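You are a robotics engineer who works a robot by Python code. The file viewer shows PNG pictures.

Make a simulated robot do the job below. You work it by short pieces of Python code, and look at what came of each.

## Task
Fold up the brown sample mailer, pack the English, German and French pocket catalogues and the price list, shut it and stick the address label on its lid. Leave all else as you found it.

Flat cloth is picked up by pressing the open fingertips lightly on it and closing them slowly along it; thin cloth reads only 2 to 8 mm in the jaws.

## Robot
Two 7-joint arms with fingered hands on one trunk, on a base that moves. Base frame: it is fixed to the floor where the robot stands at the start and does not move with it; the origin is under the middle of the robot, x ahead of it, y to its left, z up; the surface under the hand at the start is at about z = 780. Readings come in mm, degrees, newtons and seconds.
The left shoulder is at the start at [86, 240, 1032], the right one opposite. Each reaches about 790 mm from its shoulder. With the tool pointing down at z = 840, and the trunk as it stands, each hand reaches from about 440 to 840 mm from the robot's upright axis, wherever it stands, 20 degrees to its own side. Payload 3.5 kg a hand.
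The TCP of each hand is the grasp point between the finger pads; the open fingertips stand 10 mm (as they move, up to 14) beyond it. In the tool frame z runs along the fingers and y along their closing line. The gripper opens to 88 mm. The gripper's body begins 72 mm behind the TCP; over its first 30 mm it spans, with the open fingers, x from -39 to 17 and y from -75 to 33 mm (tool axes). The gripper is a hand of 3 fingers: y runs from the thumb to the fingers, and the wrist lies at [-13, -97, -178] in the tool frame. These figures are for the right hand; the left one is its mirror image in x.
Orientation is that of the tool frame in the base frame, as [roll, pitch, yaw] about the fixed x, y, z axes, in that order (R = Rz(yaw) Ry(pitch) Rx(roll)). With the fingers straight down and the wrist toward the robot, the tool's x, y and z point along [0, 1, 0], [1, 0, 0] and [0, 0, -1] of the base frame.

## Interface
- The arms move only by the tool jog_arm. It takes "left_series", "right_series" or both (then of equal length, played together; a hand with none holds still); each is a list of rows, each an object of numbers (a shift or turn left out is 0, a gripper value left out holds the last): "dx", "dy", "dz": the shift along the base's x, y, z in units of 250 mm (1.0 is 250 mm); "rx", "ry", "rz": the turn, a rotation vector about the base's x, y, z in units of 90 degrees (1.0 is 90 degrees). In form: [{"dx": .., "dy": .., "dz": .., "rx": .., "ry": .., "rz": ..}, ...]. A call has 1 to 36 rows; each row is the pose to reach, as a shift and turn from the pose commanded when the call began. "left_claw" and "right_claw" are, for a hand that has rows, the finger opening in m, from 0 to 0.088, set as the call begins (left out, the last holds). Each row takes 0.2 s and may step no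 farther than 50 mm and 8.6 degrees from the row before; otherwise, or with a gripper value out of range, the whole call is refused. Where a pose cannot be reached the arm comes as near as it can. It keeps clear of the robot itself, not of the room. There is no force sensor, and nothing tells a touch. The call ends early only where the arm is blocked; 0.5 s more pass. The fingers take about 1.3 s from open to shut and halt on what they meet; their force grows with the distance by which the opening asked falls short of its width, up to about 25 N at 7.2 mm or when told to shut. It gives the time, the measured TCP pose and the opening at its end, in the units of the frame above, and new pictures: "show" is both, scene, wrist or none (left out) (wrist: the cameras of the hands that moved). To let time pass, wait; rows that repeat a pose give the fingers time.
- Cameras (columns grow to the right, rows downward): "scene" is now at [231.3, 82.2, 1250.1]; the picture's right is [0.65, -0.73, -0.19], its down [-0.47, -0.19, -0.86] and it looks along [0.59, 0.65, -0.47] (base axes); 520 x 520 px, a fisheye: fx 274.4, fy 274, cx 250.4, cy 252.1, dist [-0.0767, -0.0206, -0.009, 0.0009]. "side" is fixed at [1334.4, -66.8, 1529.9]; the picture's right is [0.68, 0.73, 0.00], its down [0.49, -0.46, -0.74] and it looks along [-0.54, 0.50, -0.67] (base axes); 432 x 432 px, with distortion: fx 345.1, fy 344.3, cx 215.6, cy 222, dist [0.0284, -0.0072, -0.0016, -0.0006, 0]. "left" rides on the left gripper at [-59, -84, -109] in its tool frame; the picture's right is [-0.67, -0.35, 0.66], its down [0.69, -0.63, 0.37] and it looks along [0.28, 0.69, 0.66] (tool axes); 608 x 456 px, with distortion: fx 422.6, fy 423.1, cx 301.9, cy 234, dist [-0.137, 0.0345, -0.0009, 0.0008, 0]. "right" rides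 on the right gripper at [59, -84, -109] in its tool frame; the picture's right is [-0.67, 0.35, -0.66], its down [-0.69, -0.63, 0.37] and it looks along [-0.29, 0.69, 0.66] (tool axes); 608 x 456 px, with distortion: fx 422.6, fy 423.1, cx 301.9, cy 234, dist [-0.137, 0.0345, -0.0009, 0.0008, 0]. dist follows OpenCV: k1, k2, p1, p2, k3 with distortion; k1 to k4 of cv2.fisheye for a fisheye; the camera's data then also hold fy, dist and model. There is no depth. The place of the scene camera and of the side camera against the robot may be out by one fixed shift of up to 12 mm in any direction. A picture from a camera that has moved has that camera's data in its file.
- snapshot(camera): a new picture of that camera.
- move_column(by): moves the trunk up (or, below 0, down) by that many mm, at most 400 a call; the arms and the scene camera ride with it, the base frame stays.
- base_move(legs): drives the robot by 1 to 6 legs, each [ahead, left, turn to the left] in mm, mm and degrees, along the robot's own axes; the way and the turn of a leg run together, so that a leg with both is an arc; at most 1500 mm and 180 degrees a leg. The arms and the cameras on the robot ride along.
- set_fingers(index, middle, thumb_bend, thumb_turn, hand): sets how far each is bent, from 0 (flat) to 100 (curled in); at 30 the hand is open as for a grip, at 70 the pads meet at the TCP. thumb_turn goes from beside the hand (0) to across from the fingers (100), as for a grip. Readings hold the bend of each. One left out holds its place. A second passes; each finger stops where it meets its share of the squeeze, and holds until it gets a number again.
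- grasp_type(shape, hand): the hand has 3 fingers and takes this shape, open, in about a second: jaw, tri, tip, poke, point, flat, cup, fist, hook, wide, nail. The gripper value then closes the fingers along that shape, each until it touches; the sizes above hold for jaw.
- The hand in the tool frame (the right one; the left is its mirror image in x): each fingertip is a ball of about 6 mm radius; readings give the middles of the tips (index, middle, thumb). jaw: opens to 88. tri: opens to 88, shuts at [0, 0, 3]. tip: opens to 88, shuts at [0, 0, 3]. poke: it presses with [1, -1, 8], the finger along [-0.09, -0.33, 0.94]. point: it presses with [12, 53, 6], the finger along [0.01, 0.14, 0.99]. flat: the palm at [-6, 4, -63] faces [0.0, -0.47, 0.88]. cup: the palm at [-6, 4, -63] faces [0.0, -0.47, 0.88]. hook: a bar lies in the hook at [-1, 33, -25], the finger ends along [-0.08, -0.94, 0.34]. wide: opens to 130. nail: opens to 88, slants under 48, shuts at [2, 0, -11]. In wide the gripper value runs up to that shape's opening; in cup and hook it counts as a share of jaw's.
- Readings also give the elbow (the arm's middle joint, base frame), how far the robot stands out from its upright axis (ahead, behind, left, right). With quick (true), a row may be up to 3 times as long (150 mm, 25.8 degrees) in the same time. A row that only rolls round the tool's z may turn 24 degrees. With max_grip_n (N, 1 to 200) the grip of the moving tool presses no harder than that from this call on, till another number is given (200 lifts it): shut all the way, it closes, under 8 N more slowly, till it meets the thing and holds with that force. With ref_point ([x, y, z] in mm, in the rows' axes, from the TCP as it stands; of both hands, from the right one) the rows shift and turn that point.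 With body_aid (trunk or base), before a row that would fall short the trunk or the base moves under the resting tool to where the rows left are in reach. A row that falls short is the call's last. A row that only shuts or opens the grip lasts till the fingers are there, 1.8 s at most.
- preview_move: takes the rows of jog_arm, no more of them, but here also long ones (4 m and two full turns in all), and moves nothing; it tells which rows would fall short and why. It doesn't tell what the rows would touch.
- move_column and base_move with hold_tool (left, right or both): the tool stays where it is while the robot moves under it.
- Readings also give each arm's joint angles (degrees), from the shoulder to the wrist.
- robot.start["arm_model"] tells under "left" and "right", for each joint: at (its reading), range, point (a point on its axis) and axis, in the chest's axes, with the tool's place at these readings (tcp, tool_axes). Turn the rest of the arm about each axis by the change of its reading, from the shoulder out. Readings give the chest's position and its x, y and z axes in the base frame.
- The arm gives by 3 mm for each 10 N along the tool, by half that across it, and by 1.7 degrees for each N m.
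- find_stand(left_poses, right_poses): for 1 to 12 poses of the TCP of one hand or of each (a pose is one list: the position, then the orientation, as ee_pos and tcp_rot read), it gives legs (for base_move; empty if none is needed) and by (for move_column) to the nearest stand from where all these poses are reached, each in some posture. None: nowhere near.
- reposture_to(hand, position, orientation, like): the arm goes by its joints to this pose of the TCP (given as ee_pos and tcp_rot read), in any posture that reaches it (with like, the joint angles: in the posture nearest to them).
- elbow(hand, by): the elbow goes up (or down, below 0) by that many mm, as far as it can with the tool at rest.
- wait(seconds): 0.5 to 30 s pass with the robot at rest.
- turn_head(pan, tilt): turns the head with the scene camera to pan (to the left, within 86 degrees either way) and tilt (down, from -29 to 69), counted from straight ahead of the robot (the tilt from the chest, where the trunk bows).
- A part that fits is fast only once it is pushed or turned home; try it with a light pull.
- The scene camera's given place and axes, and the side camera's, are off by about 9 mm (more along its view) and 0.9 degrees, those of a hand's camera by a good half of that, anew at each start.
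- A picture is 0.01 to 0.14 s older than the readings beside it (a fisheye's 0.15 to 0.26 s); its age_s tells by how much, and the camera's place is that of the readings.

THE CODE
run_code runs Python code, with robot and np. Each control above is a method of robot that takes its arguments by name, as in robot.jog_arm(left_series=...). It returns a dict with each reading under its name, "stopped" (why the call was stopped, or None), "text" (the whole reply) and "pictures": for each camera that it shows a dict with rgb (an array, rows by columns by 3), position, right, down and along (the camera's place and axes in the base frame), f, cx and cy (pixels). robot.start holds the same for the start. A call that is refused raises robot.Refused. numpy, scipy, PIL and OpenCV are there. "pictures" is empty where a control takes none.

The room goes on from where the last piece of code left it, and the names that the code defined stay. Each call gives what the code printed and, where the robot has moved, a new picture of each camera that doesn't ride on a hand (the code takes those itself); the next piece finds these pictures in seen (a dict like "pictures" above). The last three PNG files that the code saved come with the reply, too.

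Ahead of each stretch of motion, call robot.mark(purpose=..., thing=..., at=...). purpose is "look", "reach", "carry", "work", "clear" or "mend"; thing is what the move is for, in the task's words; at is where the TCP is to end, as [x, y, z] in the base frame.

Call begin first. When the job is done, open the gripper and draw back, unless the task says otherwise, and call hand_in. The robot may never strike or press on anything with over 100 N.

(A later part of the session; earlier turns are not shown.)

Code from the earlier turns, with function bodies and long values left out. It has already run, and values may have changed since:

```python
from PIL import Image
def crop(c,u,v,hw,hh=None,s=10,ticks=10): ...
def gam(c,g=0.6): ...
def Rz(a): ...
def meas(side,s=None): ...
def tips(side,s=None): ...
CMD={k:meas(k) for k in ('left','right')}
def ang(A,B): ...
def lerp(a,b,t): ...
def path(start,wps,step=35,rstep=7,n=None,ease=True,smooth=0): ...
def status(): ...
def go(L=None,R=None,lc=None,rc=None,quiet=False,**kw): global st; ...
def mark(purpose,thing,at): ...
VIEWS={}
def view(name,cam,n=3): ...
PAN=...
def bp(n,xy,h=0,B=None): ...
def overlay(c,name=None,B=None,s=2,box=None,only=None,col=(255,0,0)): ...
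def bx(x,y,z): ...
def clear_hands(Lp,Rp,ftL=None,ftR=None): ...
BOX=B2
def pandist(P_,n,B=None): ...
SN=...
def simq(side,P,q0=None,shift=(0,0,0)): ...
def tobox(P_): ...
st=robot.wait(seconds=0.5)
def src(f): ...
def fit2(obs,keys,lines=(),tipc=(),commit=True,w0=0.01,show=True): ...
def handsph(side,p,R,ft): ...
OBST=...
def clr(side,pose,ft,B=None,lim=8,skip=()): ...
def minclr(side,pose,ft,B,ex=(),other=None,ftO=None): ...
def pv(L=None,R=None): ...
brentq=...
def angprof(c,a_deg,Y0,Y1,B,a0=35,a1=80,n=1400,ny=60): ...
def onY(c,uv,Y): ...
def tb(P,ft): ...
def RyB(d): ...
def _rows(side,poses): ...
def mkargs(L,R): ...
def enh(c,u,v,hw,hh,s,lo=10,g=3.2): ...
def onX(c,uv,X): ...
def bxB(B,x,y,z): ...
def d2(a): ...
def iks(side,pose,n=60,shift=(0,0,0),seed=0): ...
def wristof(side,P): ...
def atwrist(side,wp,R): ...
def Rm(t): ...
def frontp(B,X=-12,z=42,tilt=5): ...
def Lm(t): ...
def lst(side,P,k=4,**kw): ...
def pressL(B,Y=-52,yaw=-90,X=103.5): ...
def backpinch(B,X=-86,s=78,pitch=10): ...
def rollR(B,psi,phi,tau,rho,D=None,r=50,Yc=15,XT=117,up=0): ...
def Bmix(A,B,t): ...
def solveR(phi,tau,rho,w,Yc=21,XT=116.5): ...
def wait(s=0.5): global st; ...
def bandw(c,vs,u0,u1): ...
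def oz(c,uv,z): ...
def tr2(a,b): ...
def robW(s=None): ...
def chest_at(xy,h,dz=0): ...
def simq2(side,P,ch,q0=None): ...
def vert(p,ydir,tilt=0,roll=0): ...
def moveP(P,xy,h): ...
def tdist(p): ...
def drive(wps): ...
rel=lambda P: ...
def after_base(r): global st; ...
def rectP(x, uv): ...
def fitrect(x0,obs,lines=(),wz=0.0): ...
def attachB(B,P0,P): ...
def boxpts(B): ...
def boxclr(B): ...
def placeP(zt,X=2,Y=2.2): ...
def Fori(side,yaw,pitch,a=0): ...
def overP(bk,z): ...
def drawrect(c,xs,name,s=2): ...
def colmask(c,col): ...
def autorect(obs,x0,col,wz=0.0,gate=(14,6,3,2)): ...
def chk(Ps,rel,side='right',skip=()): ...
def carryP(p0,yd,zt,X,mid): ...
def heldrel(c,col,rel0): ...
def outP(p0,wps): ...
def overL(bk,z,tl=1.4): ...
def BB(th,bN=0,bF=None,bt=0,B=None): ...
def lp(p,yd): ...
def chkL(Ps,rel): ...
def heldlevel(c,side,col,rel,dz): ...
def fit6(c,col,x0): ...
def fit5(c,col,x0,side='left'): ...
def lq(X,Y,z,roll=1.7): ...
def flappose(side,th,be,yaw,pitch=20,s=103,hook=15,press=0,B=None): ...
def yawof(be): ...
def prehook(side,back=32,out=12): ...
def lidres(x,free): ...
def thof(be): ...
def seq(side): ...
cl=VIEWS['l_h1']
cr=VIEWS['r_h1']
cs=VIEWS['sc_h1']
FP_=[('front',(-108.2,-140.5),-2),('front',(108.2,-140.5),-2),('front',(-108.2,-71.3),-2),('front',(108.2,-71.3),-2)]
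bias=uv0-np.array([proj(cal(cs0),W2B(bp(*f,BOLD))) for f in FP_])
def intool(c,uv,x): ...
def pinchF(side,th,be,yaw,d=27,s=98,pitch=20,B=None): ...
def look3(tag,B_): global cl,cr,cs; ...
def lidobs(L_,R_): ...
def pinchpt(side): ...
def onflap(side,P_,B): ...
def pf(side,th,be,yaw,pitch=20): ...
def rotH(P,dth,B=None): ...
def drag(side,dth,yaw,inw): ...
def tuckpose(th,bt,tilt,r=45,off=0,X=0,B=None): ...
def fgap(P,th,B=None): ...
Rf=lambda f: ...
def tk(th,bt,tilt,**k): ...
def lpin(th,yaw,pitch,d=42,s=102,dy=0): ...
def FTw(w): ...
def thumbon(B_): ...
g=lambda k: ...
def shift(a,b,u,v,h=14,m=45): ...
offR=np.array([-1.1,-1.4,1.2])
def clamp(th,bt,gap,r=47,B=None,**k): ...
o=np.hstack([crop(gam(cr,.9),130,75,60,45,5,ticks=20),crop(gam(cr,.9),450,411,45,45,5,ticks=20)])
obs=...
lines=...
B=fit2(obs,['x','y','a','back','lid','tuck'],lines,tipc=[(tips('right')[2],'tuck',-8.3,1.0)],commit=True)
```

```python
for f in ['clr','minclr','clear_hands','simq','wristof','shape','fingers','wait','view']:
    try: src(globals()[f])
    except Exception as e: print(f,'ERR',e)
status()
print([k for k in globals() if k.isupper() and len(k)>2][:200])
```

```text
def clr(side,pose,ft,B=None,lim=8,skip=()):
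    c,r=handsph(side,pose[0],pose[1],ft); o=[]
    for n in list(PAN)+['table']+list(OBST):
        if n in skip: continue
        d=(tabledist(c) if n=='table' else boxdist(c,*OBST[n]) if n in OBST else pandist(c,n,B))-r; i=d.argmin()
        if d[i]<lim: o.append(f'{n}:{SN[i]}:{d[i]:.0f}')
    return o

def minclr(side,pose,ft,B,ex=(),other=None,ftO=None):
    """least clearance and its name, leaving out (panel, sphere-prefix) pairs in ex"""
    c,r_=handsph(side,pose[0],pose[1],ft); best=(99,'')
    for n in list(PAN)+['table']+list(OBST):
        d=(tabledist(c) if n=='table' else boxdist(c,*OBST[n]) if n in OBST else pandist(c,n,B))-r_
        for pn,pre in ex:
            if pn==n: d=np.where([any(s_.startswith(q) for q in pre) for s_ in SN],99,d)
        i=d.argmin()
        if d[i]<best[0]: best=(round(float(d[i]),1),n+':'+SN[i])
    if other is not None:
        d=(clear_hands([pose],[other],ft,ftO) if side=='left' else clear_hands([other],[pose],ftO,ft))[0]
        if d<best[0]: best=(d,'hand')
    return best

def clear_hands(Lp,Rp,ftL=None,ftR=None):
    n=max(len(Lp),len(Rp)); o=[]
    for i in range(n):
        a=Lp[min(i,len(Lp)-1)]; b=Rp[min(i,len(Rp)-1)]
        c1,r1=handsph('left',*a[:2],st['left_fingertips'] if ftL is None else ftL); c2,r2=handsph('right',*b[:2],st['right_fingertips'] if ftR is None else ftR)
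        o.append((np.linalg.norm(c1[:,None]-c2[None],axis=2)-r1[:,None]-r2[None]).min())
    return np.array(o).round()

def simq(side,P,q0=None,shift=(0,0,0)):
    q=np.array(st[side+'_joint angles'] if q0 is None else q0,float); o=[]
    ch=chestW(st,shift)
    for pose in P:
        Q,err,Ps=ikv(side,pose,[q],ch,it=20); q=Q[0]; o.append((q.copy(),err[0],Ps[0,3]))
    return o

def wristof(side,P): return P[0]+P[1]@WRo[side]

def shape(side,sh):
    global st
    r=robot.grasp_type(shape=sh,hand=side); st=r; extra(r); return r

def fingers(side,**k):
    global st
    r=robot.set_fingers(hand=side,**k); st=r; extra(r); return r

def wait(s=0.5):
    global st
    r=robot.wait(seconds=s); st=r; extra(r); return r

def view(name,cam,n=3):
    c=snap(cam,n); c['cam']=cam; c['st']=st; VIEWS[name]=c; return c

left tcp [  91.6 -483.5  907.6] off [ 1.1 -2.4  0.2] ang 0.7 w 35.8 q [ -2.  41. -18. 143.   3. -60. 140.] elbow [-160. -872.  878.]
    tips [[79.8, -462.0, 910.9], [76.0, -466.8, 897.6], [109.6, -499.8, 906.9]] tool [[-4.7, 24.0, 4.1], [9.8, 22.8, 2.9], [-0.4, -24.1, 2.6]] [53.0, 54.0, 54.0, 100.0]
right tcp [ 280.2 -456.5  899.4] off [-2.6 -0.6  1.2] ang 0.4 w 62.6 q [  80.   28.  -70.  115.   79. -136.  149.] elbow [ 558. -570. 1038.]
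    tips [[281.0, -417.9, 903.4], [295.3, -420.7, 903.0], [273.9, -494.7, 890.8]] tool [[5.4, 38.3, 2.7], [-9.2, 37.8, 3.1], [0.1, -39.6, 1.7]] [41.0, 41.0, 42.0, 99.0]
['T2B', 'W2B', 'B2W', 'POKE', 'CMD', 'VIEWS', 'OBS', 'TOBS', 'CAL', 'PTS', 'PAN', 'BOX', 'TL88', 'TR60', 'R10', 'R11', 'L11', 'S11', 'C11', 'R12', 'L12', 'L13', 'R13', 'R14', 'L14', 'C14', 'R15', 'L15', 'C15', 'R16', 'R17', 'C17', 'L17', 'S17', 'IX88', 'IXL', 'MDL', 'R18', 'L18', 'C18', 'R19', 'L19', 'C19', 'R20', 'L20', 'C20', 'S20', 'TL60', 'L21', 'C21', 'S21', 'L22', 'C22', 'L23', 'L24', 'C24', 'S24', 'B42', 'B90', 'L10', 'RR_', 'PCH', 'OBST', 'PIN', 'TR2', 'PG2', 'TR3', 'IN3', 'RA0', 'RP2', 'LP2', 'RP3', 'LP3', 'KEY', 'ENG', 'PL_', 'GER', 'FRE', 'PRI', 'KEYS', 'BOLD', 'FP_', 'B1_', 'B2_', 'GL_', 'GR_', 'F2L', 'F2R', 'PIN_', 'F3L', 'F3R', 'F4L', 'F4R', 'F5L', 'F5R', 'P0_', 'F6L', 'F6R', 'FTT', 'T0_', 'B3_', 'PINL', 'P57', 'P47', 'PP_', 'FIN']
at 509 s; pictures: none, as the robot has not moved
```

```python
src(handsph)
print(SN)
FL0=FTw(0)*[-1,1,1]
print(FL0)
Bn=dict(BOX)
def brace(yaw,pitch,X=0,z=56,gap=1.0,ft=FL0):
    R=Fori('left',yaw,pitch,BOX['a'])
    def g(Y):
        c,r=handsph('left',bx(X,Y,z),R,ft); return min((pandist(c,n,Bn)-r).min() for n in ('back','lid'))-gap
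    Y=brentq(g,84,200); P=(bx(X,Y,z),R); c,r=handsph('left',*P,ft); d=np.minimum(pandist(c,'back',Bn),pandist(c,'lid',Bn))-r
    return P,Y,SN[d.argmin()],tobox(c[d.argmin()]).round()
for yaw in (0,15,30,45):
    for pitch in (45,60,75,90):
        try:
            P,Y,nm,cc=brace(yaw,pitch)
        except Exception as e: print(yaw,pitch,'x'); continue
        pa=path(CMD['left'],[(bx(-60,90,135),P[1]),P])
        o=simq('left',pa)
        print(yaw,pitch,round(Y),nm,cc,'hands',clear_hands([P],[meas('right')],FL0),'q',o[-1][0].round(),np.round(max(np.max(e[1]) for e in o),1),clr('left',P,FL0,Bn,lim=15,skip=('back','lid')))
```

```text
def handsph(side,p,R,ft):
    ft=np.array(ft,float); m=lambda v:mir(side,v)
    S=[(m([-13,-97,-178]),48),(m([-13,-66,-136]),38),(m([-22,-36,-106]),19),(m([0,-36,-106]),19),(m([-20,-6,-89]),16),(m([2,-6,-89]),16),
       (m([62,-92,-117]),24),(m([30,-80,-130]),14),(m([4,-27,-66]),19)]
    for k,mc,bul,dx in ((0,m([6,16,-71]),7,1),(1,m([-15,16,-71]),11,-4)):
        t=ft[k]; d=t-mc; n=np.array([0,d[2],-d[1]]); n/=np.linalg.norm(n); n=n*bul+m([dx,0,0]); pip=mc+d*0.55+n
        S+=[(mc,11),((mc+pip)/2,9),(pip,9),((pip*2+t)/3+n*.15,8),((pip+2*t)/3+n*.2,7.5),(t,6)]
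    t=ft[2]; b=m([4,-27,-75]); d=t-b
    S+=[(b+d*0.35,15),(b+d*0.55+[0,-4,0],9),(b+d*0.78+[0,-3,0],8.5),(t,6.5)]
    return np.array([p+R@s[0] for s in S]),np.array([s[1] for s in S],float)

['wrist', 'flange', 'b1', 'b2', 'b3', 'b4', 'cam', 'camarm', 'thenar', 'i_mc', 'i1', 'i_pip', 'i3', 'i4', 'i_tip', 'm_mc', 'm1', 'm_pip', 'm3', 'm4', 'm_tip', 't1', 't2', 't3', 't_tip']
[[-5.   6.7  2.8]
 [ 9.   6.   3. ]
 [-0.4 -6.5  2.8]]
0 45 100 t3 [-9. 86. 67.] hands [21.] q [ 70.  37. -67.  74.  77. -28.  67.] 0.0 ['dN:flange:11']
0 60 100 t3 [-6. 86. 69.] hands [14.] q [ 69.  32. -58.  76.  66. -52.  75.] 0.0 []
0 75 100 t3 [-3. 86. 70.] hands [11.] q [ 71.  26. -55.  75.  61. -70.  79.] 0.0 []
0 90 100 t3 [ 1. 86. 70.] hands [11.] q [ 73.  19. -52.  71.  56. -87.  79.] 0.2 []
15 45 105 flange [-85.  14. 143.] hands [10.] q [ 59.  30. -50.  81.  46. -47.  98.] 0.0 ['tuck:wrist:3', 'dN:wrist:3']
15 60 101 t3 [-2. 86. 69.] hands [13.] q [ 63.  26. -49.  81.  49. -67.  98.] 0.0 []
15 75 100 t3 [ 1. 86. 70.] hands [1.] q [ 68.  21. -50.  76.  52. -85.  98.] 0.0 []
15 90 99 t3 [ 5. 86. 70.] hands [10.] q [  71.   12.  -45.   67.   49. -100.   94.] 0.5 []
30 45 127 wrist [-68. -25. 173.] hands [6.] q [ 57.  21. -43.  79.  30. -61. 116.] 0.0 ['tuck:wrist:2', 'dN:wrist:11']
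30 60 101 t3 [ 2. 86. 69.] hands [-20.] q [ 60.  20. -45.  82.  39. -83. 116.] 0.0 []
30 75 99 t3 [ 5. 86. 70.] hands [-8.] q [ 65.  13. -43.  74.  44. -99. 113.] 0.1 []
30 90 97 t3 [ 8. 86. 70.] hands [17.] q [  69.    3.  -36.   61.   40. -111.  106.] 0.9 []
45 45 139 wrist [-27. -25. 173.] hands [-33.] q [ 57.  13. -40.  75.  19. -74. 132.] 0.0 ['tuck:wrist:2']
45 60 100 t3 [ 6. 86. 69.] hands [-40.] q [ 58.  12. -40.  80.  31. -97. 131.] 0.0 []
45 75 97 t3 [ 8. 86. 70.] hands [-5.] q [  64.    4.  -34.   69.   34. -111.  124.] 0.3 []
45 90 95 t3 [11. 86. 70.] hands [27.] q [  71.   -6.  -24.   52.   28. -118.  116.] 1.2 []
at 509 s; pictures: none, as the robot has not moved
```

```python
def brace2(R,X=0,z=56,gap=1.0,ft=FL0):
    def g(Y):
        c,r=handsph('left',bx(X,Y,z),R,ft); return min((pandist(c,n,Bn)-r).min() for n in ('back','lid'))-gap
    Y=brentq(g,80,200); P=(bx(X,Y,z),R); c,r=handsph('left',*P,ft); d=np.minimum(pandist(c,'back',Bn),pandist(c,'lid',Bn))-r
    return P,Y,SN[d.argmin()],tobox(c[d.argmin()]).round()
for yd in (20,35,50,65):
    for tilt in (0,20,40):
      for roll in (-30,0,30):
        R=vert([0,0,0],yd+BOX['a'],tilt,roll)[1]
        try: P,Y,nm,cc=brace2(R)
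        except Exception as e: print(yd,tilt,'x'); continue
        pa=path(CMD['left'],[(bx(-60,90,135),P[1]),P])
        o=simq('left',pa)
        print(yd,tilt,roll,round(Y),nm,cc,'hands',clear_hands([P],[meas('right')],FL0),'wr',tobox(wristof('left',P)).round(),'q',o[-1][0].round(),np.round(max(np.max(e[1]) for e in o),1),clr('left',P,FL0,Bn,lim=15,skip=('back','lid')))
print(tobox(wristof('right',meas('right'))))
```

```text
20 0 -30 87 t_tip [-6. 83. 54.] hands [89.] wr [-125.  148.  204.] q [  92.    8. -107.    5.  -39.   97.   89.] 38.2 ['postermid:flange:9']
20 0 0 92 t3 [-13.  86.  70.] hands [34.] wr [-96.  71. 234.] q [ 112.   17. -142.   50.   11.   45.   83.] 0.0 []
20 0 30 153 cam [-48.  16. 126.] hands [23.] wr [-65.  47. 217.] q [ 100.   25. -109.   58.  108.  -18.  -27.] 0.0 ['posterlow:m4:3']
20 20 -30 86 t_tip [-4. 83. 52.] hands [100.] wr [-167.  132.  162.] q [ 86.  11. -86.   5. -44.  98.  75.] 30.9 []
20 20 0 101 cam [-98.  -1. 134.] hands [61.] wr [-147.   61.  190.] q [ 90.  32. -98.  53. -20.  41.  83.] 0.0 ['dN:cam:2']
20 20 x
20 40 -30 87 i_tip [ 7. 83. 60.] hands [99.] wr [-193.  123.  107.] q [ 80.  12. -69.   5. -46. 102.  59.] 37.6 []
20 40 x
20 40 x
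35 0 -30 89 t3 [-15.  86.  69.] hands [69.] wr [-137.  115.  204.] q [  96.   13. -129.   20.   -8.   77.  103.] 11.6 []
35 0 0 95 t3 [-11.  86.  70.] hands [8.] wr [-87.  50. 234.] q [ 92.  30. -89.  60. 120. -43. -10.] 0.0 []
35 0 30 161 cam [-11.  16. 126.] hands [3.] wr [-35.  41. 217.] q [ 87.  22. -78.  57.  67. -44.   8.] 0.2 ['posterlow:m4:-7', 'postermid:m3:13']
35 20 -30 91 t3 [-18.  86.  63.] hands [80.] wr [-174.   92.  162.] q [ 85.  18. -97.  20. -22.  76.  88.] 0.0 []
35 20 0 123 cam [-68.  -1. 134.] hands [33.] wr [-132.   46.  190.] q [  98.   31. -114.   59.   16.   21.   77.] 0.0 []
35 20 x
35 40 -30 99 thenar [-65.  90.  84.] hands [100.] wr [-196.   84.  107.] q [ 78.  11. -65.   5. -40.  89.  65.] 9.5 ['ebN:flange:14', 'outN:cam:11', 'spN:cam:11', 'dN:cam:6']
35 40 x
35 40 x
50 0 -30 93 t3 [-14.  86.  69.] hands [50.] wr [-139.   83.  204.] q [ 104.   18. -142.   41.   20.   55.  109.] 0.0 []
50 0 0 97 t3 [-8. 86. 70.] hands [-11.] wr [-72.  31. 234.] q [ 85.  31. -77.  67.  90. -50.  23.] 0.0 []
50 0 30 159 cam [ 27.  16. 126.] hands [5.] wr [ -3.  34. 217.] q [ 82.  16. -66.  55.  52. -61.  27.] 0.4 ['posterlow:m4:-7', 'postermid:m_pip:12']
50 20 -30 96 t2 [-29.  83.  76.] hands [52.] wr [-168.   52.  162.] q [  89.   32. -105.   53.    4.   38.   96.] 0.0 []
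50 20 0 136 cam [-34.  -1. 134.] hands [1.] wr [-108.   28.  190.] q [  96.   32. -107.   66.   62.   -3.   47.] 0.0 ['posterlow:m3:11']
50 20 x
50 40 -30 190 cam [-104.   74.   98.] hands [105.] wr [-186.  124.  107.] q [ 75.  18. -62.  24. -27.  53.  80.] 39.8 ['ebN:cam:7', 'outN:cam:6', 'spN:cam:5', 'inN:cam:6', 'dN:cam:2', 'posterlow:t1:-15', 'postermid:i_mc:-11']
50 40 x
50 40 x
65 0 -30 96 t3 [-11.  86.  69.] hands [31.] wr [-132.   50.  204.] q [ 80.  32. -72.  59. 118. -44.  18.] 0.0 []
65 0 0 99 t3 [-5. 86. 70.] hands [-13.] wr [-53.  17. 234.] q [ 79.  28. -65.  70.  72. -64.  48.] 0.0 []
65 0 30 147 cam [ 63.  16. 126.] hands [21.] wr [ 29.  26. 217.] q [ 80.  11. -61.  53.  45. -76.  45.] 0.7 ['posterlow:m3:1']
65 20 -30 103 t2 [-25.  83.  76.] hands [21.] wr [-151.   17.  162.] q [  90.   37. -104.   68.   37.   13.   83.] 0.0 ['dN:flange:13']
65 20 0 140 cam [  3.  -1. 134.] hands [-13.] wr [-76.   8. 190.] q [ 76.  30. -70.  71.  44. -38.  58.] 0.0 ['posterlow:m3:8']
65 20 x
65 40 x
65 40 x
65 40 x
[  11.6 -181.1  275.5]
at 509 s; pictures: none, as the robot has not moved
```

```python
print(tobox(CMD['left'][0]))
for X in (-10,-20):
  for yaw in (-20,-10,0):
    for pitch in (45,55,65):
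        R=Fori('left',yaw,pitch,BOX['a']); P,Y,nm,cc=brace2(R,X=X,z=54)
        pa=path(CMD['left'],[(bx(-90,110,135),P[1]),P]); o=simq('left',pa)
        print(X,yaw,pitch,round(Y),nm,cc,'hands',clear_hands([P],[meas('right')],FL0),'q',o[-1][0].round(),np.round(max(np.max(e[1]) for e in o),1),clr('left',P,FL0,BB(58,89,89,100),lim=22,skip=('back',)))
FTT=np.array(st['right_fingertips'],float)
for th,bt in ((64.2,60.6),(63.5,80),(60,92),(60,104),(69,104),(75,100)):
    P,tl=clamp(th,bt,4,r=47.4); print(th,bt,round(tl,1),tobox(P[0]).round(1),tobox(P[0]+FTT@P[1].T).round().tolist(),clr('right',(P[0]+offR,P[1]),FTT,BB(th,89,89,bt),lim=6), 'tip',tobox(bp('tuck',(0,344.5),-1,BB(th,89,89,bt))).round(1))
print(offR, meas('right')[0]-CMD['right'][0])
```

```text
[-183.4 -109.6  125. ]
-10 -20 45 96 t3 [-24.  86.  65.] hands [56.] q [ 103.   26. -137.   55.   40.   41.  111.] 0.0 ['lid:t3:2']
-10 -20 55 96 t3 [-22.  86.  66.] hands [38.] q [ 78.  35. -73.  61. 120. -40.  20.] 0.0 ['lid:t3:2']
-10 -20 65 97 t3 [-19.  86.  67.] hands [21.] q [ 80.  35. -73.  66. 101. -42.  34.] 0.0 ['lid:t3:2']
-10 -10 45 98 t3 [-22.  86.  65.] hands [41.] q [ 74.  37. -72.  66. 117. -29.  27.] 0.0 ['lid:t2:2', 'dN:flange:16']
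-10 -10 55 98 t3 [-20.  86.  66.] hands [26.] q [ 77.  37. -72.  70.  95. -34.  46.] 0.0 ['lid:t3:2']
-10 -10 65 99 t3 [-17.  86.  67.] hands [14.] q [ 76.  35. -67.  72.  80. -47.  58.] 0.0 ['lid:t3:2']
-10 0 45 101 t2 [-31.  81.  78.] hands [27.] q [ 73.  39. -73.  74.  81. -24.  66.] 0.0 ['lid:t2:1', 'dN:flange:4']
-10 0 55 100 t3 [-17.  86.  66.] hands [16.] q [ 70.  36. -63.  76.  70. -42.  73.] 0.0 ['lid:t3:2', 'dN:flange:15']
-10 0 65 100 t3 [-15.  86.  67.] hands [13.] q [ 70.  32. -59.  76.  65. -56.  77.] 0.0 ['lid:t3:2']
-20 -20 45 96 t3 [-34.  86.  65.] hands [65.] q [ 103.   27. -137.   55.   40.   42.  110.] 0.0 ['lid:t3:2']
-20 -20 55 96 t3 [-32.  86.  66.] hands [46.] q [ 77.  36. -72.  61. 120. -40.  18.] 0.0 ['lid:t3:2']
-20 -20 65 97 t3 [-29.  86.  67.] hands [27.] q [ 79.  36. -73.  66. 102. -42.  33.] 0.0 ['lid:t3:2']
-20 -10 45 98 t3 [-32.  86.  65.] hands [49.] q [ 74.  38. -71.  66. 118. -30.  26.] 0.0 ['lid:t2:2', 'dN:flange:21']
-20 -10 55 98 t3 [-30.  86.  66.] hands [32.] q [ 76.  38. -71.  70.  97. -35.  45.] 0.0 ['lid:t3:2']
-20 -10 65 99 t3 [-27.  86.  67.] hands [17.] q [ 75.  36. -66.  72.  81. -47.  57.] 0.0 ['lid:t3:2']
-20 0 45 101 t2 [-41.  81.  78.] hands [34.] q [ 73.  40. -72.  74.  84. -24.  63.] 0.0 ['lid:t2:1', 'dN:flange:9']
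-20 0 55 100 t3 [-27.  86.  66.] hands [21.] q [ 70.  37. -63.  76.  72. -42.  72.] 0.0 ['lid:t3:2', 'dN:flange:16']
-20 0 65 100 t3 [-25.  86.  67.] hands [13.] q [ 70.  33. -58.  77.  66. -56.  76.] 0.0 ['lid:t3:2']
64.2 60.6 14.2 [  1.  -53.8 118.7] [[-4.0, -16.0, 126.0], [10.0, -16.0, 125.0], [1.0, -92.0, 107.0]] ['lid:m_tip:4', 'tuck:t_tip:-0'] tip [   0.  -102.5   93.2]
63.5 80 21.3 [  1.  -45.7 112.1] [[-4.0, -9.0, 124.0], [10.0, -9.0, 123.0], [1.0, -82.0, 96.0]] ['lid:m_tip:4', 'tuck:t_tip:-0'] tip [  0.  -87.4  79.9]
60 92 20.3 [  1.  -36.  114.3] [[-4.0, 1.0, 125.0], [10.0, 1.0, 125.0], [1.0, -73.0, 99.0]] ['lid:m_tip:4', 'tuck:t_tip:-0'] tip [  0.  -75.4  82.4]
60 104 20.4 [  1.  -27.5 109.3] [[-4.0, 9.0, 120.0], [10.0, 9.0, 120.0], [1.0, -64.0, 94.0]] ['lid:m_tip:4', 'tuck:t_tip:-0'] tip [  0.  -63.   77.4]
69 104 29.4 [  1.  -32.7  92.4] [[-4.0, 2.0, 109.0], [10.0, 2.0, 108.0], [1.0, -66.0, 72.0]] ['front:t_tip:6', 'lid:m_tip:4', 'tuck:t_tip:-0'] tip [ -0.  -62.6  55.6]
75 100 35.6 [  1.  -38.   81.7] [[-4.0, -5.0, 102.0], [10.0, -6.0, 101.0], [1.0, -69.0, 57.0]] ['front:t_tip:-6', 'lid:m_tip:4', 'tuck:t_tip:-0'] tip [ -0.  -64.9  41.5]
[-1.1 -1.4  1.2] [-2.6 -0.6  1.2]
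at 509 s; pictures: none, as the robot has not moved
```

```python
RBr=Fori('left',-12,50,BOX['a']); PBr,Yb,nm,cc=brace2(RBr,X=-8,z=54,gap=1.5); print(Yb,nm,cc)
Lp=path(CMD['left'],[(bx(-170,30,135),lerp((np.zeros(3),CMD['left'][1]),(np.zeros(3),RBr),0.6)[1],45),(bx(-75,112,105),RBr,45),(bx(-14,Yb+8,62),RBr,30),(PBr[0],RBr,10)],step=45,rstep=8,smooth=0.8)
o=simq('left',Lp)
for P,q in zip(Lp,o): print(tobox(P[0]).round(),minclr('left',P,FL0,Bn),clear_hands([P],[meas('right')],FL0),q[0].round(),np.round(q[1],1))
print(pv(L=Lp)); print(OBST)
```

```text
98.17907043184994 t3 [-19.  86.  66.]
[-182.  -97.  126.] (77.4, 'tuck:t_tip') [75.] [  2.  45. -17. 140.   9. -58. 138.] 0.0
[-180.  -71.  128.] (71.1, 'lid:t_tip') [72.] [  9.  52. -19. 135.  17. -53. 134.] 0.0
[-177.  -45.  130.] (64.8, 'dN:t_tip') [75.] [ 18.  59. -23. 129.  25. -46. 129.] 0.0
[-175.  -20.  131.] (63.6, 'dN:t_tip') [84.] [ 28.  65. -31. 122.  33. -38. 121.] 0.0
[-172.    6.  133.] (65.0, 'dN:t_tip') [99.] [ 41.  69. -42. 114.  44. -30. 109.] 0.0
[-163.   31.  132.] (61.3, 'dN:t_tip') [112.] [ 57.  71. -58. 106.  59. -21.  93.] 0.0
[-142.   54.  126.] (47.4, 'lid:t_tip') [118.] [ 74.  68. -78.  97.  82. -14.  70.] 0.0
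[-115.   77.  118.] (35.1, 'lid:t_tip') [126.] [ 78.  60. -78.  87. 111. -20.  41.] 0.0
[-89.  99. 109.] (34.2, 'lid:t_tip') [114.] [ 78.  51. -72.  74. 121. -33.  29.] 0.0
[-64. 109.  97.] (30.2, 'lid:t_tip') [99.] [ 78.  44. -71.  66. 123. -38.  24.] 0.0
[-41. 109.  81.] (21.1, 'back:t_tip') [76.] [ 78.  41. -73.  65. 121. -35.  26.] 0.0
[-21. 106.  66.] (11.4, 'back:t3') [54.] [ 78.  38. -75.  65. 118. -32.  27.] 0.0
[-10. 101.  57.] (4.3, 'back:t3') [39.] [ 78.  37. -77.  65. 116. -30.  29.] 0.0
[-8. 98. 54.] (1.5, 'back:t3') [35.] [ 78.  37. -77.  66. 115. -29.  29.] 0.0
every row is in reach
{'rack': ((-285, -440, 780), (128, -160, 797)), 'disp': ((415, -434, 780), (540, -323, 857)), 'label': ((435, -468, 852), (517, -349, 860)), 'posterlow': ((250, -232, 780), (685, -40, 860)), 'postermid': ((250, -212, 860), (685, -40, 960)), 'postertop': ((250, -185, 960), (685, -40, 1090))}
at 509 s; pictures: scene, side
```

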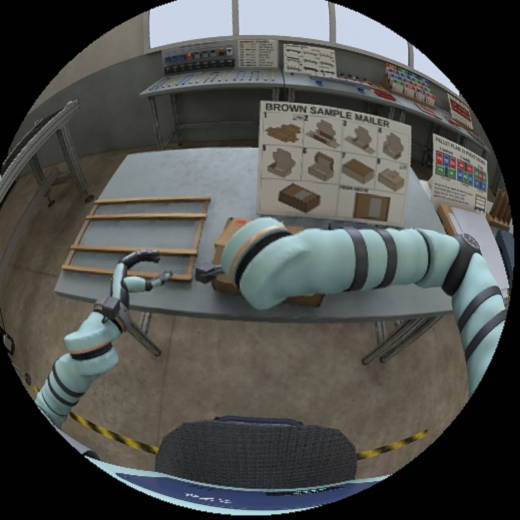

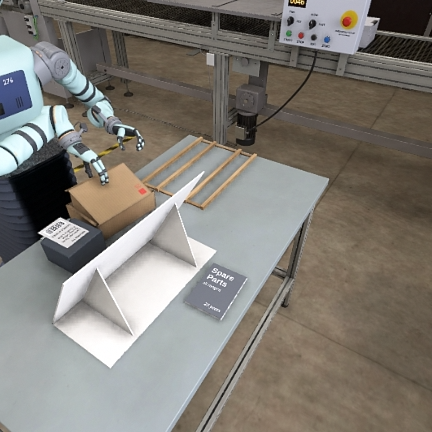

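```python
mark('reach','brown sample mailer (brace its back wall)',PBr[0])
r=go(L=Lp,lc=0); print(r['stopped'])
look3('t10',BOX)
c,r_=handsph('left',*meas('left'),st['left_fingertips']); print(minclr('left',meas('left'),st['left_fingertips'],BOX), tobox(tips('left')).round(1))
sd=view('sd_t10','side'); Image.fromarray(crop(sd,115,180,60,50,8,20)).save('h.png')
```

```text
>> left joints allow a turn about the tool's z of: [50.0, -90.0]
left tcp [ 298.1 -304.2  835. ] off [ 0.8  0.2 -1.4] ang 0.5 w 0.1 q [ 78.  38. -76.  68. 112. -28.  31.] elbow [ -46. -554. 1047.]
    tips [[301.4, -308.8, 837.0], [292.0, -300.5, 826.2], [296.0, -301.7, 834.0]] tool [[-4.9, -3.0, 1.5], [11.0, 1.2, 2.2], [2.8, 1.6, -1.1]] [72.0, 72.0, 73.0, 100.0]
right tcp [ 280.6 -455.5  899.8] off [-2.2  0.3  1.6] ang 0.3 w 63.8 q [  80.   28.  -70.  115.   79. -136.  149.] elbow [ 558. -570. 1038.]
    tips [[281.4, -417.0, 903.8], [295.7, -419.8, 903.4], [274.7, -491.6, 890.0]] tool [[5.4, 38.3, 2.7], [-9.2, 37.8, 3.1], [0.0, -37.7, 3.3]] [41.0, 41.0, 41.0, 99.0]
None
(6.2, 'lid:t2') [[ -3.2  94.5  54.6]
 [-13.8 101.2  43.8]
 [ -9.7 100.6  51.6]]
at 512 s; pictures: scene, side, Sa.png, Sb.png, h.png
```

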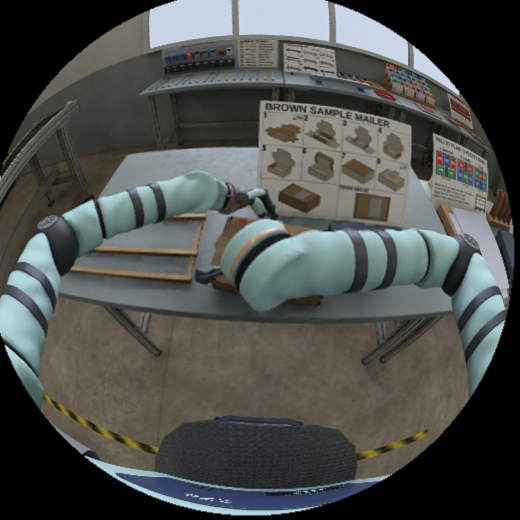

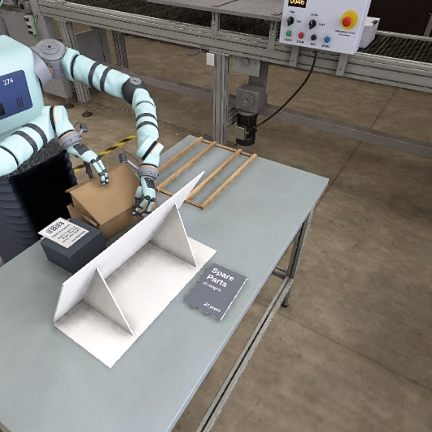

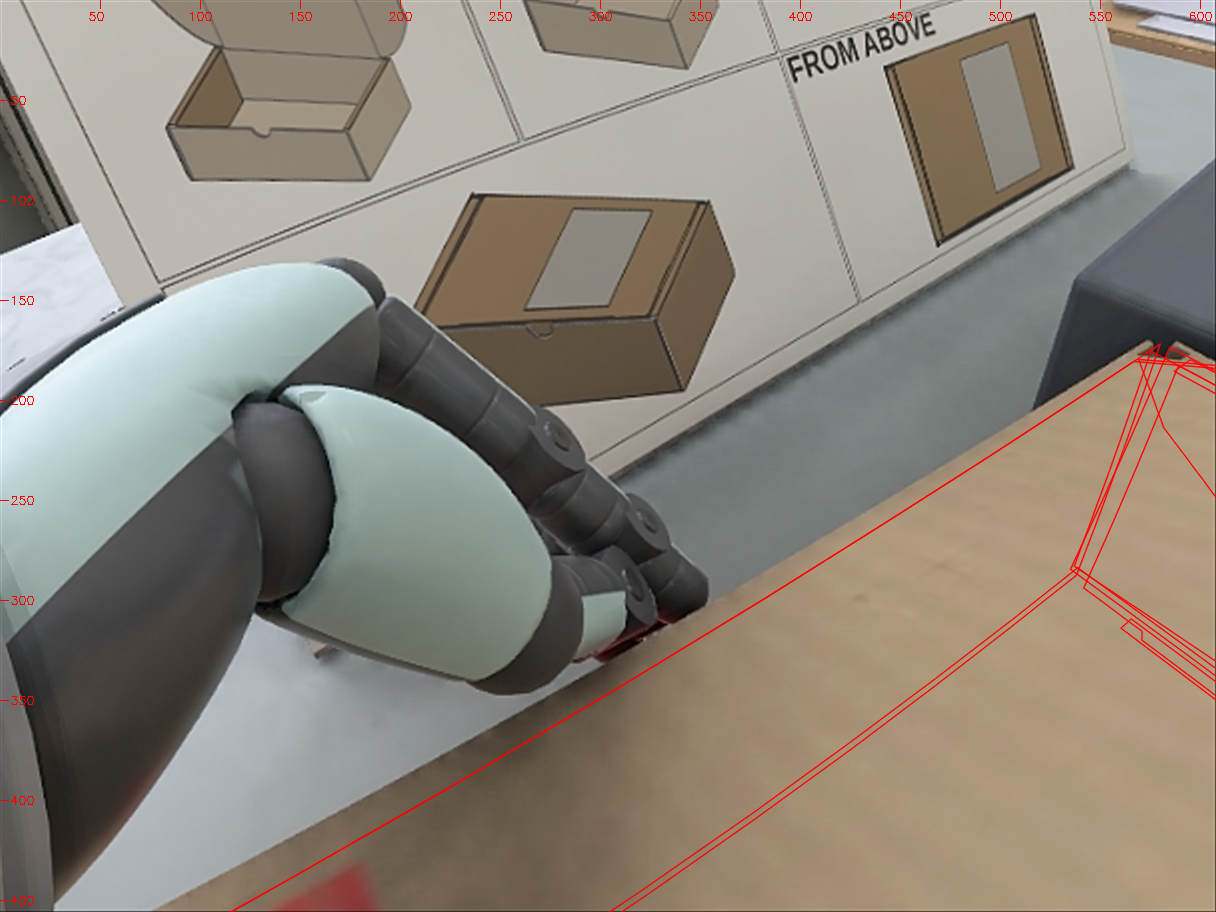

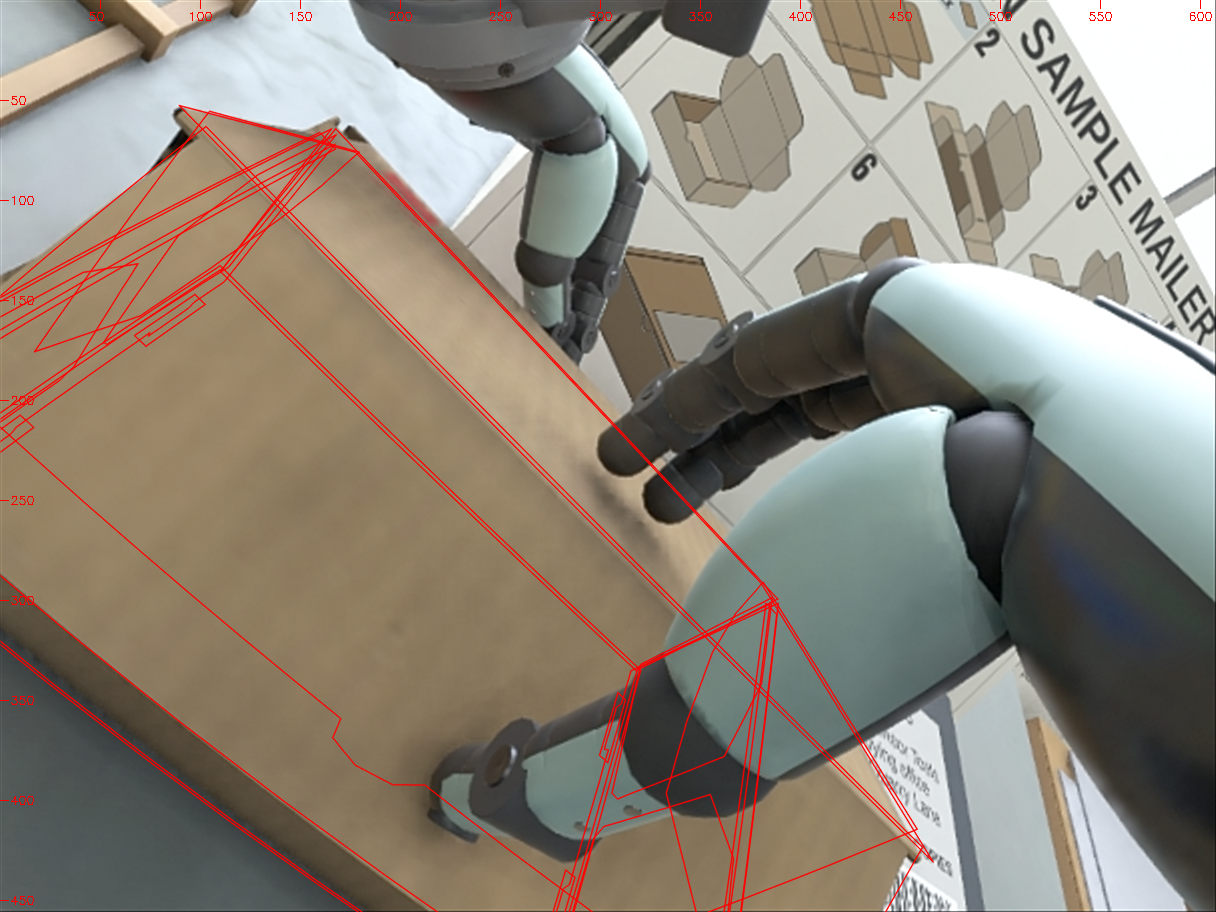

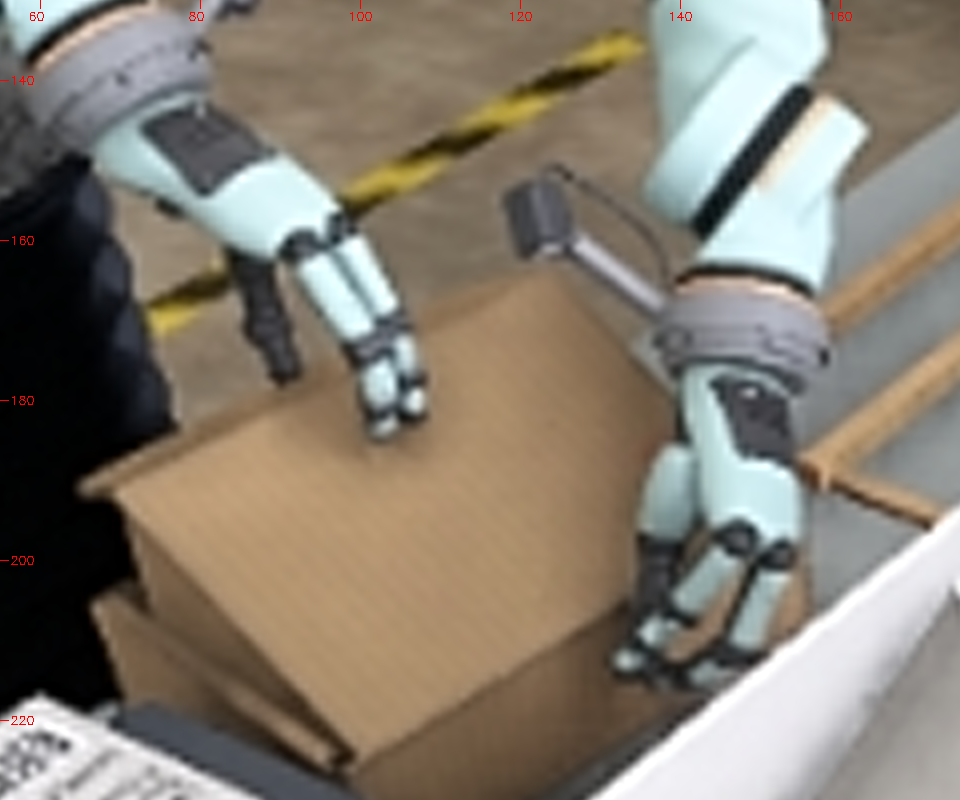

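```python
Image.fromarray(np.vstack([crop(gam(cr,0.75),135,70,70,30,8,10),crop(gam(VIEWS['r_t9'],0.75),135,70,70,30,8,10)])).save('Sa.png')
Image.fromarray(np.hstack([crop(gam(cr,0.75),455,425,35,30,8,10),crop(gam(cl,0.75),573,180,35,30,8,10)])).save('Sb.png')
Image.fromarray(np.hstack([crop(gam(cr,0.6),35,300,35,45,7,10),crop(gam(cr,0.6),195,420,45,45,7,10)])).save('h.png')
```

```text
at 512 s; pictures: Sa.png, Sb.png, h.png
```

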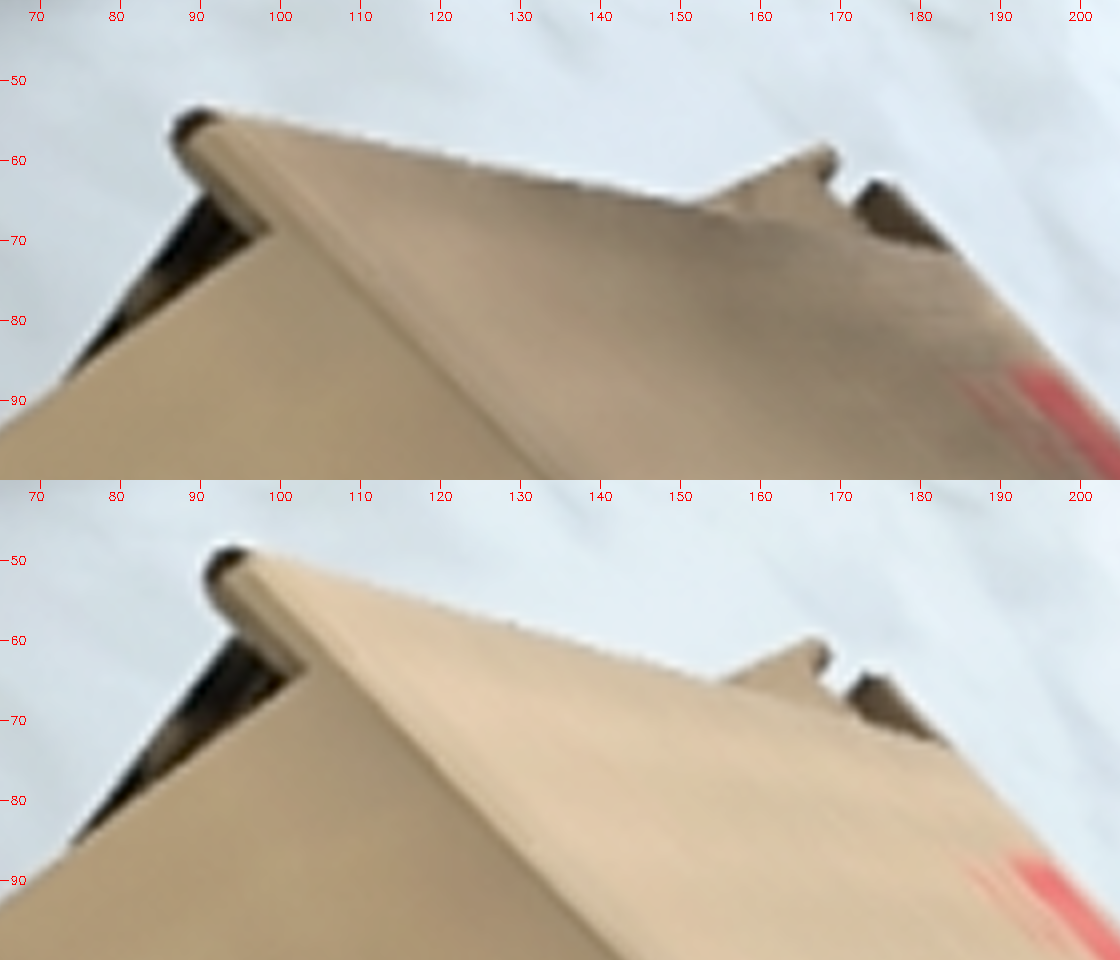

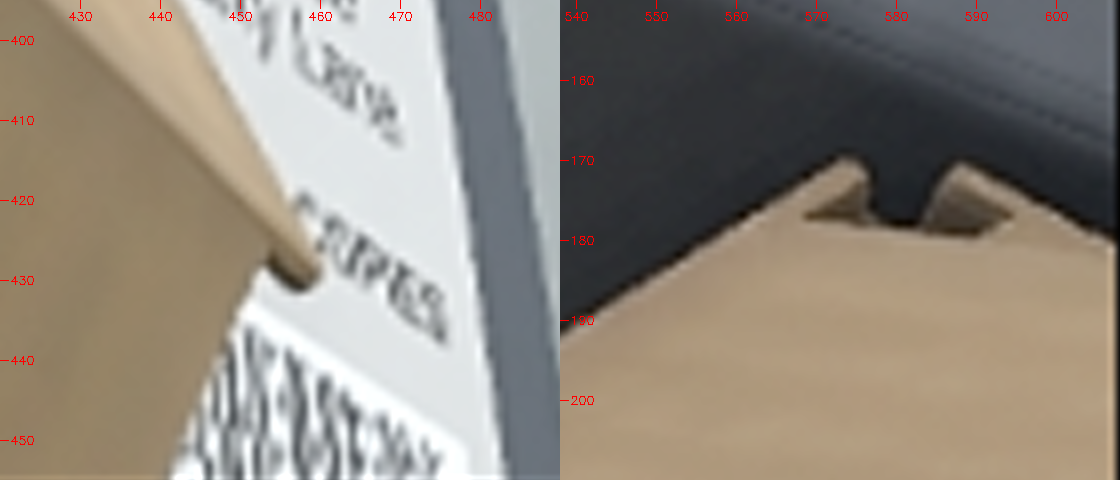

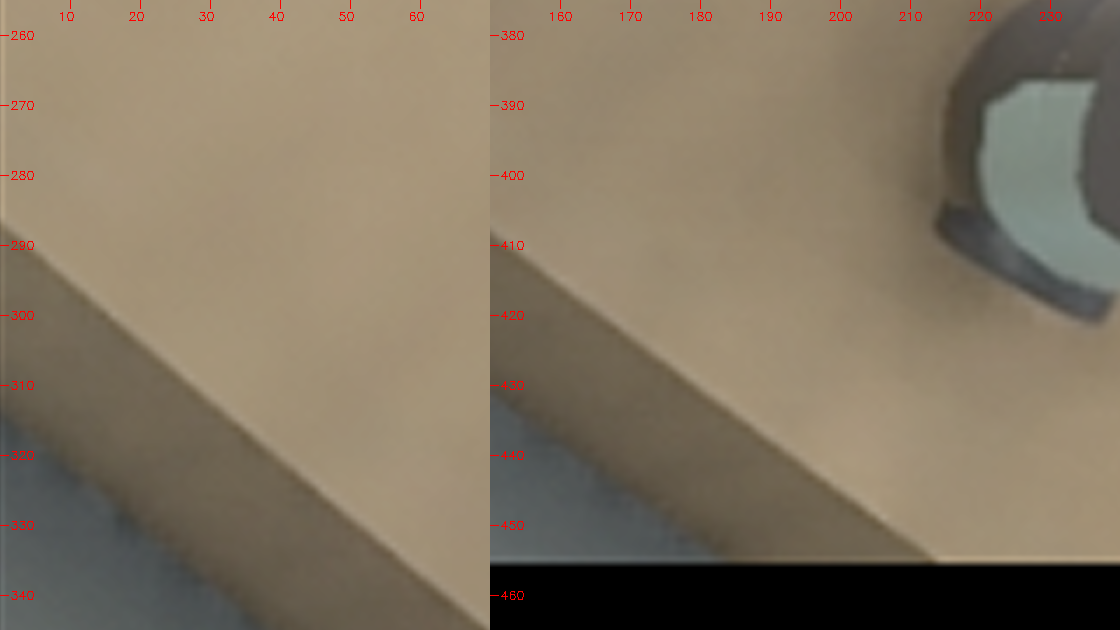

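```python
obs=[(cr,('lid',(-99.5,280.8),-2),(92,54)),(cr,('lid',(-99.5,141.3),-2),(183,71)),(cr,('outN',(-180.2,72.5),-1),(167.5,59)),(cr,('lid',(99.5,280.8),-2),(460,428)),
(cl,('back',(108.2,141.3),-2),(574,169.5)),(cl,('outF',(180.2,72.5),-2),(588,170)),
(VIEWS['l_t9'],('outN',(-180.2,72.5),-1),(461,298.5)),(VIEWS['l_t9'],('outN',(-109.7,72.5),-2),(412,357)),(VIEWS['l_t9'],('outN',(-180.2,-72.5),-1),(423,428)),(VIEWS['l_t9'],('spN',(-186.7,-68),-1),(438.5,433))]
lines=[(cr,('tuck',(-95,344.5),(95,344.5),-2),(0,287)),(cr,('tuck',(-95,344.5),(95,344.5),-2),(213,455)),(cl,('back',(-108,141.3),(108,141.3),-2),(77,455)),(cr,('front',(-108,-71.3),(108,-71.3),-2),(0,313)),(cr,('front',(-108,-71.3),(108,-71.3),-2),(185,455))]
B=fit2(obs,['x','y','a','back','lid','tuck'],lines,tipc=[(tips('right')[2],'tuck',-8.3,1.0)],commit=True)
thumbon(B); print('theta',B['back']+B['lid']-90, minclr('left',meas('left'),st['left_fingertips'],BOX))
for nm,pt in (('lid end',bp('lid',(0,280.8),-1)),('tuck tip',bp('tuck',(0,344.5),-1)),('hinge',bp('back',(0,141.3),-1)),('front top',bp('front',(30,-140.5),0))): print(nm,tobox(pt).round(1))
c,r_=handsph('left',*meas('left'),st['left_fingertips'])
for n_,cc,rr in zip(SN,c,r_):
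    if n_[0] in 'ti' : print(n_,tobox(cc).round(1),rr)
```

```text
{'x': 289.6, 'y': -400.9, 'a': -9.7, 'back': 85.8, 'lid': 70.0, 'tuck': 59.4} resid [[0.1, -0.5], [0.3, 2.0], [0.1, 3.2], [2.3, 0.5], [-2.0, -2.2], [-1.7, -0.8], [0.7, -1.7], [0.0, -2.4], [2.9, -3.4], [0.5, -5.5]] [-1.4, -0.0, -0.2, -5.4, -4.3, -1.4]
thumb on tuck X,r,h 0.6 44.3 -9.7 finger gap,s [  2.  107.1]
theta 65.78813906019718 (3.9, 'lid:t2')
lid end [  0.  -50.8 126. ]
tuck tip [   0.  -102.9   89.3]
hinge [ 0.  76.4 68.8]
front top [ 30.  -70.9  68.2]
thenar [-52.2  77.8 105.4] 19.0
i_mc [-45.2 120.3 110.8] 11.0
i1 [-32.2 115.8  95. ] 9.0
i_pip [-19.3 111.4  79.2] 9.0
i3 [-13.7 106.1  70.9] 8.0
i4 [ -8.4 100.2  62.7] 7.5
i_tip [-4.  92.8 54.6] 6.0
t1 [-41.3  85.9  91. ] 15.0
t2 [-32.6  86.   78.9] 9.0
t3 [-21.5  91.5  65. ] 8.5
t_tip [-10.4  98.8  51.6] 6.5
at 512 s; pictures: none, as the robot has not moved
```

```python
FTT=np.array([[5.4,38.3,2.7],[-9.2,37.8,3.1],[0.1,-39.3,1.9]])
offR=meas('right')[0]-CMD['right'][0]
def tpath(keys,ns,gap=5,off=0,X=0):
    K=np.array(keys,float); o=[]
    for i,n in enumerate(ns):
        for t in np.arange(1,n+1)/n:
            th,bt,r_=K[i]+(K[i+1]-K[i])*t; P,tl=clamp(th,bt,gap,r=r_,off=off,X=X); o.append(P)
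    return o
Rp=tpath([(65.8,59.4,44.3),(65.8,60,44.2),(65.8,76,43.5),(65.3,87.5,43),(61,94,43)],[1,3,3,4],gap=5,off=-0.5)
print([ (round(np.linalg.norm(a[0]-b[0]),1),round(ang(a[1],b[1]),1)) for a,b in zip([CMD['right']]+Rp[:-1],Rp)])
dL=Rz(BOX['a'])@[0,-4.5,0]
Lp=[(CMD['left'][0]+dL*min(1,(i+1)/2),CMD['left'][1]) for i in range(len(Rp))]
print(clear_hands(Lp,Rp))
mark('work','brown sample mailer (fold the tuck flap)',Rp[-1][0])
r=go(L=Lp,R=Rp); print(r['stopped'])
look3('t11',BB(61,89,89,94))
sd=view('sd_t11','side'); Image.fromarray(np.hstack([crop(sd,105,190,50,45,6,20),crop(gam(cs,0.8),260,255,60,54,5,20)])).save('h.png')
```

```text
[(np.float64(2.4), np.float64(4.3)), (np.float64(2.7), np.float64(2.1)), (np.float64(2.9), np.float64(1.9)), (np.float64(3.1), np.float64(1.6)), (np.float64(2.3), np.float64(0.7)), (np.float64(2.4), np.float64(0.6)), (np.float64(2.5), np.float64(0.4)), (np.float64(2.3), np.float64(0.8)), (np.float64(2.3), np.float64(0.9)), (np.float64(2.3), np.float64(0.9)), (np.float64(2.3), np.float64(0.9))]
[35. 34. 34. 34. 34. 34. 33. 32. 30. 29. 27.]
  >> left joints allow a turn about the tool's z of: [50.0, -90.0]
  >> right joints allow a turn about the tool's z of: [10.0, -90.0]
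left tcp [ 297.6 -307.2  837.1] off [1.1 1.6 0.7] ang 0.5 w 0.1 q [ 78.  38. -77.  70. 111. -28.  33.] elbow [ -46. -553. 1048.]
    tips [[300.8, -311.8, 839.1], [291.5, -303.5, 828.3], [296.6, -303.7, 836.4]] tool [[-4.9, -3.0, 1.5], [11.0, 1.2, 2.2], [2.1, 2.9, -0.9]] [72.0, 72.0, 75.0, 100.0]
right tcp [ 284.9 -434.9  894.7] off [-1.5 -1.1 -0.3] ang 0.3 w 62.1 q [  80.   28.  -74.  114.   68. -134.  148.] elbow [ 559. -573. 1040.]
    tips [[285.7, -397.2, 903.8], [300.0, -400.0, 903.3], [279.4, -467.6, 881.4]] tool [[5.4, 38.3, 2.7], [-9.2, 37.8, 3.1], [0.1, -35.6, 2.5]] [41.0, 41.0, 42.0, 99.0]
None
at 515 s; pictures: scene, side, Sa.png, Sb.png, h.png
```

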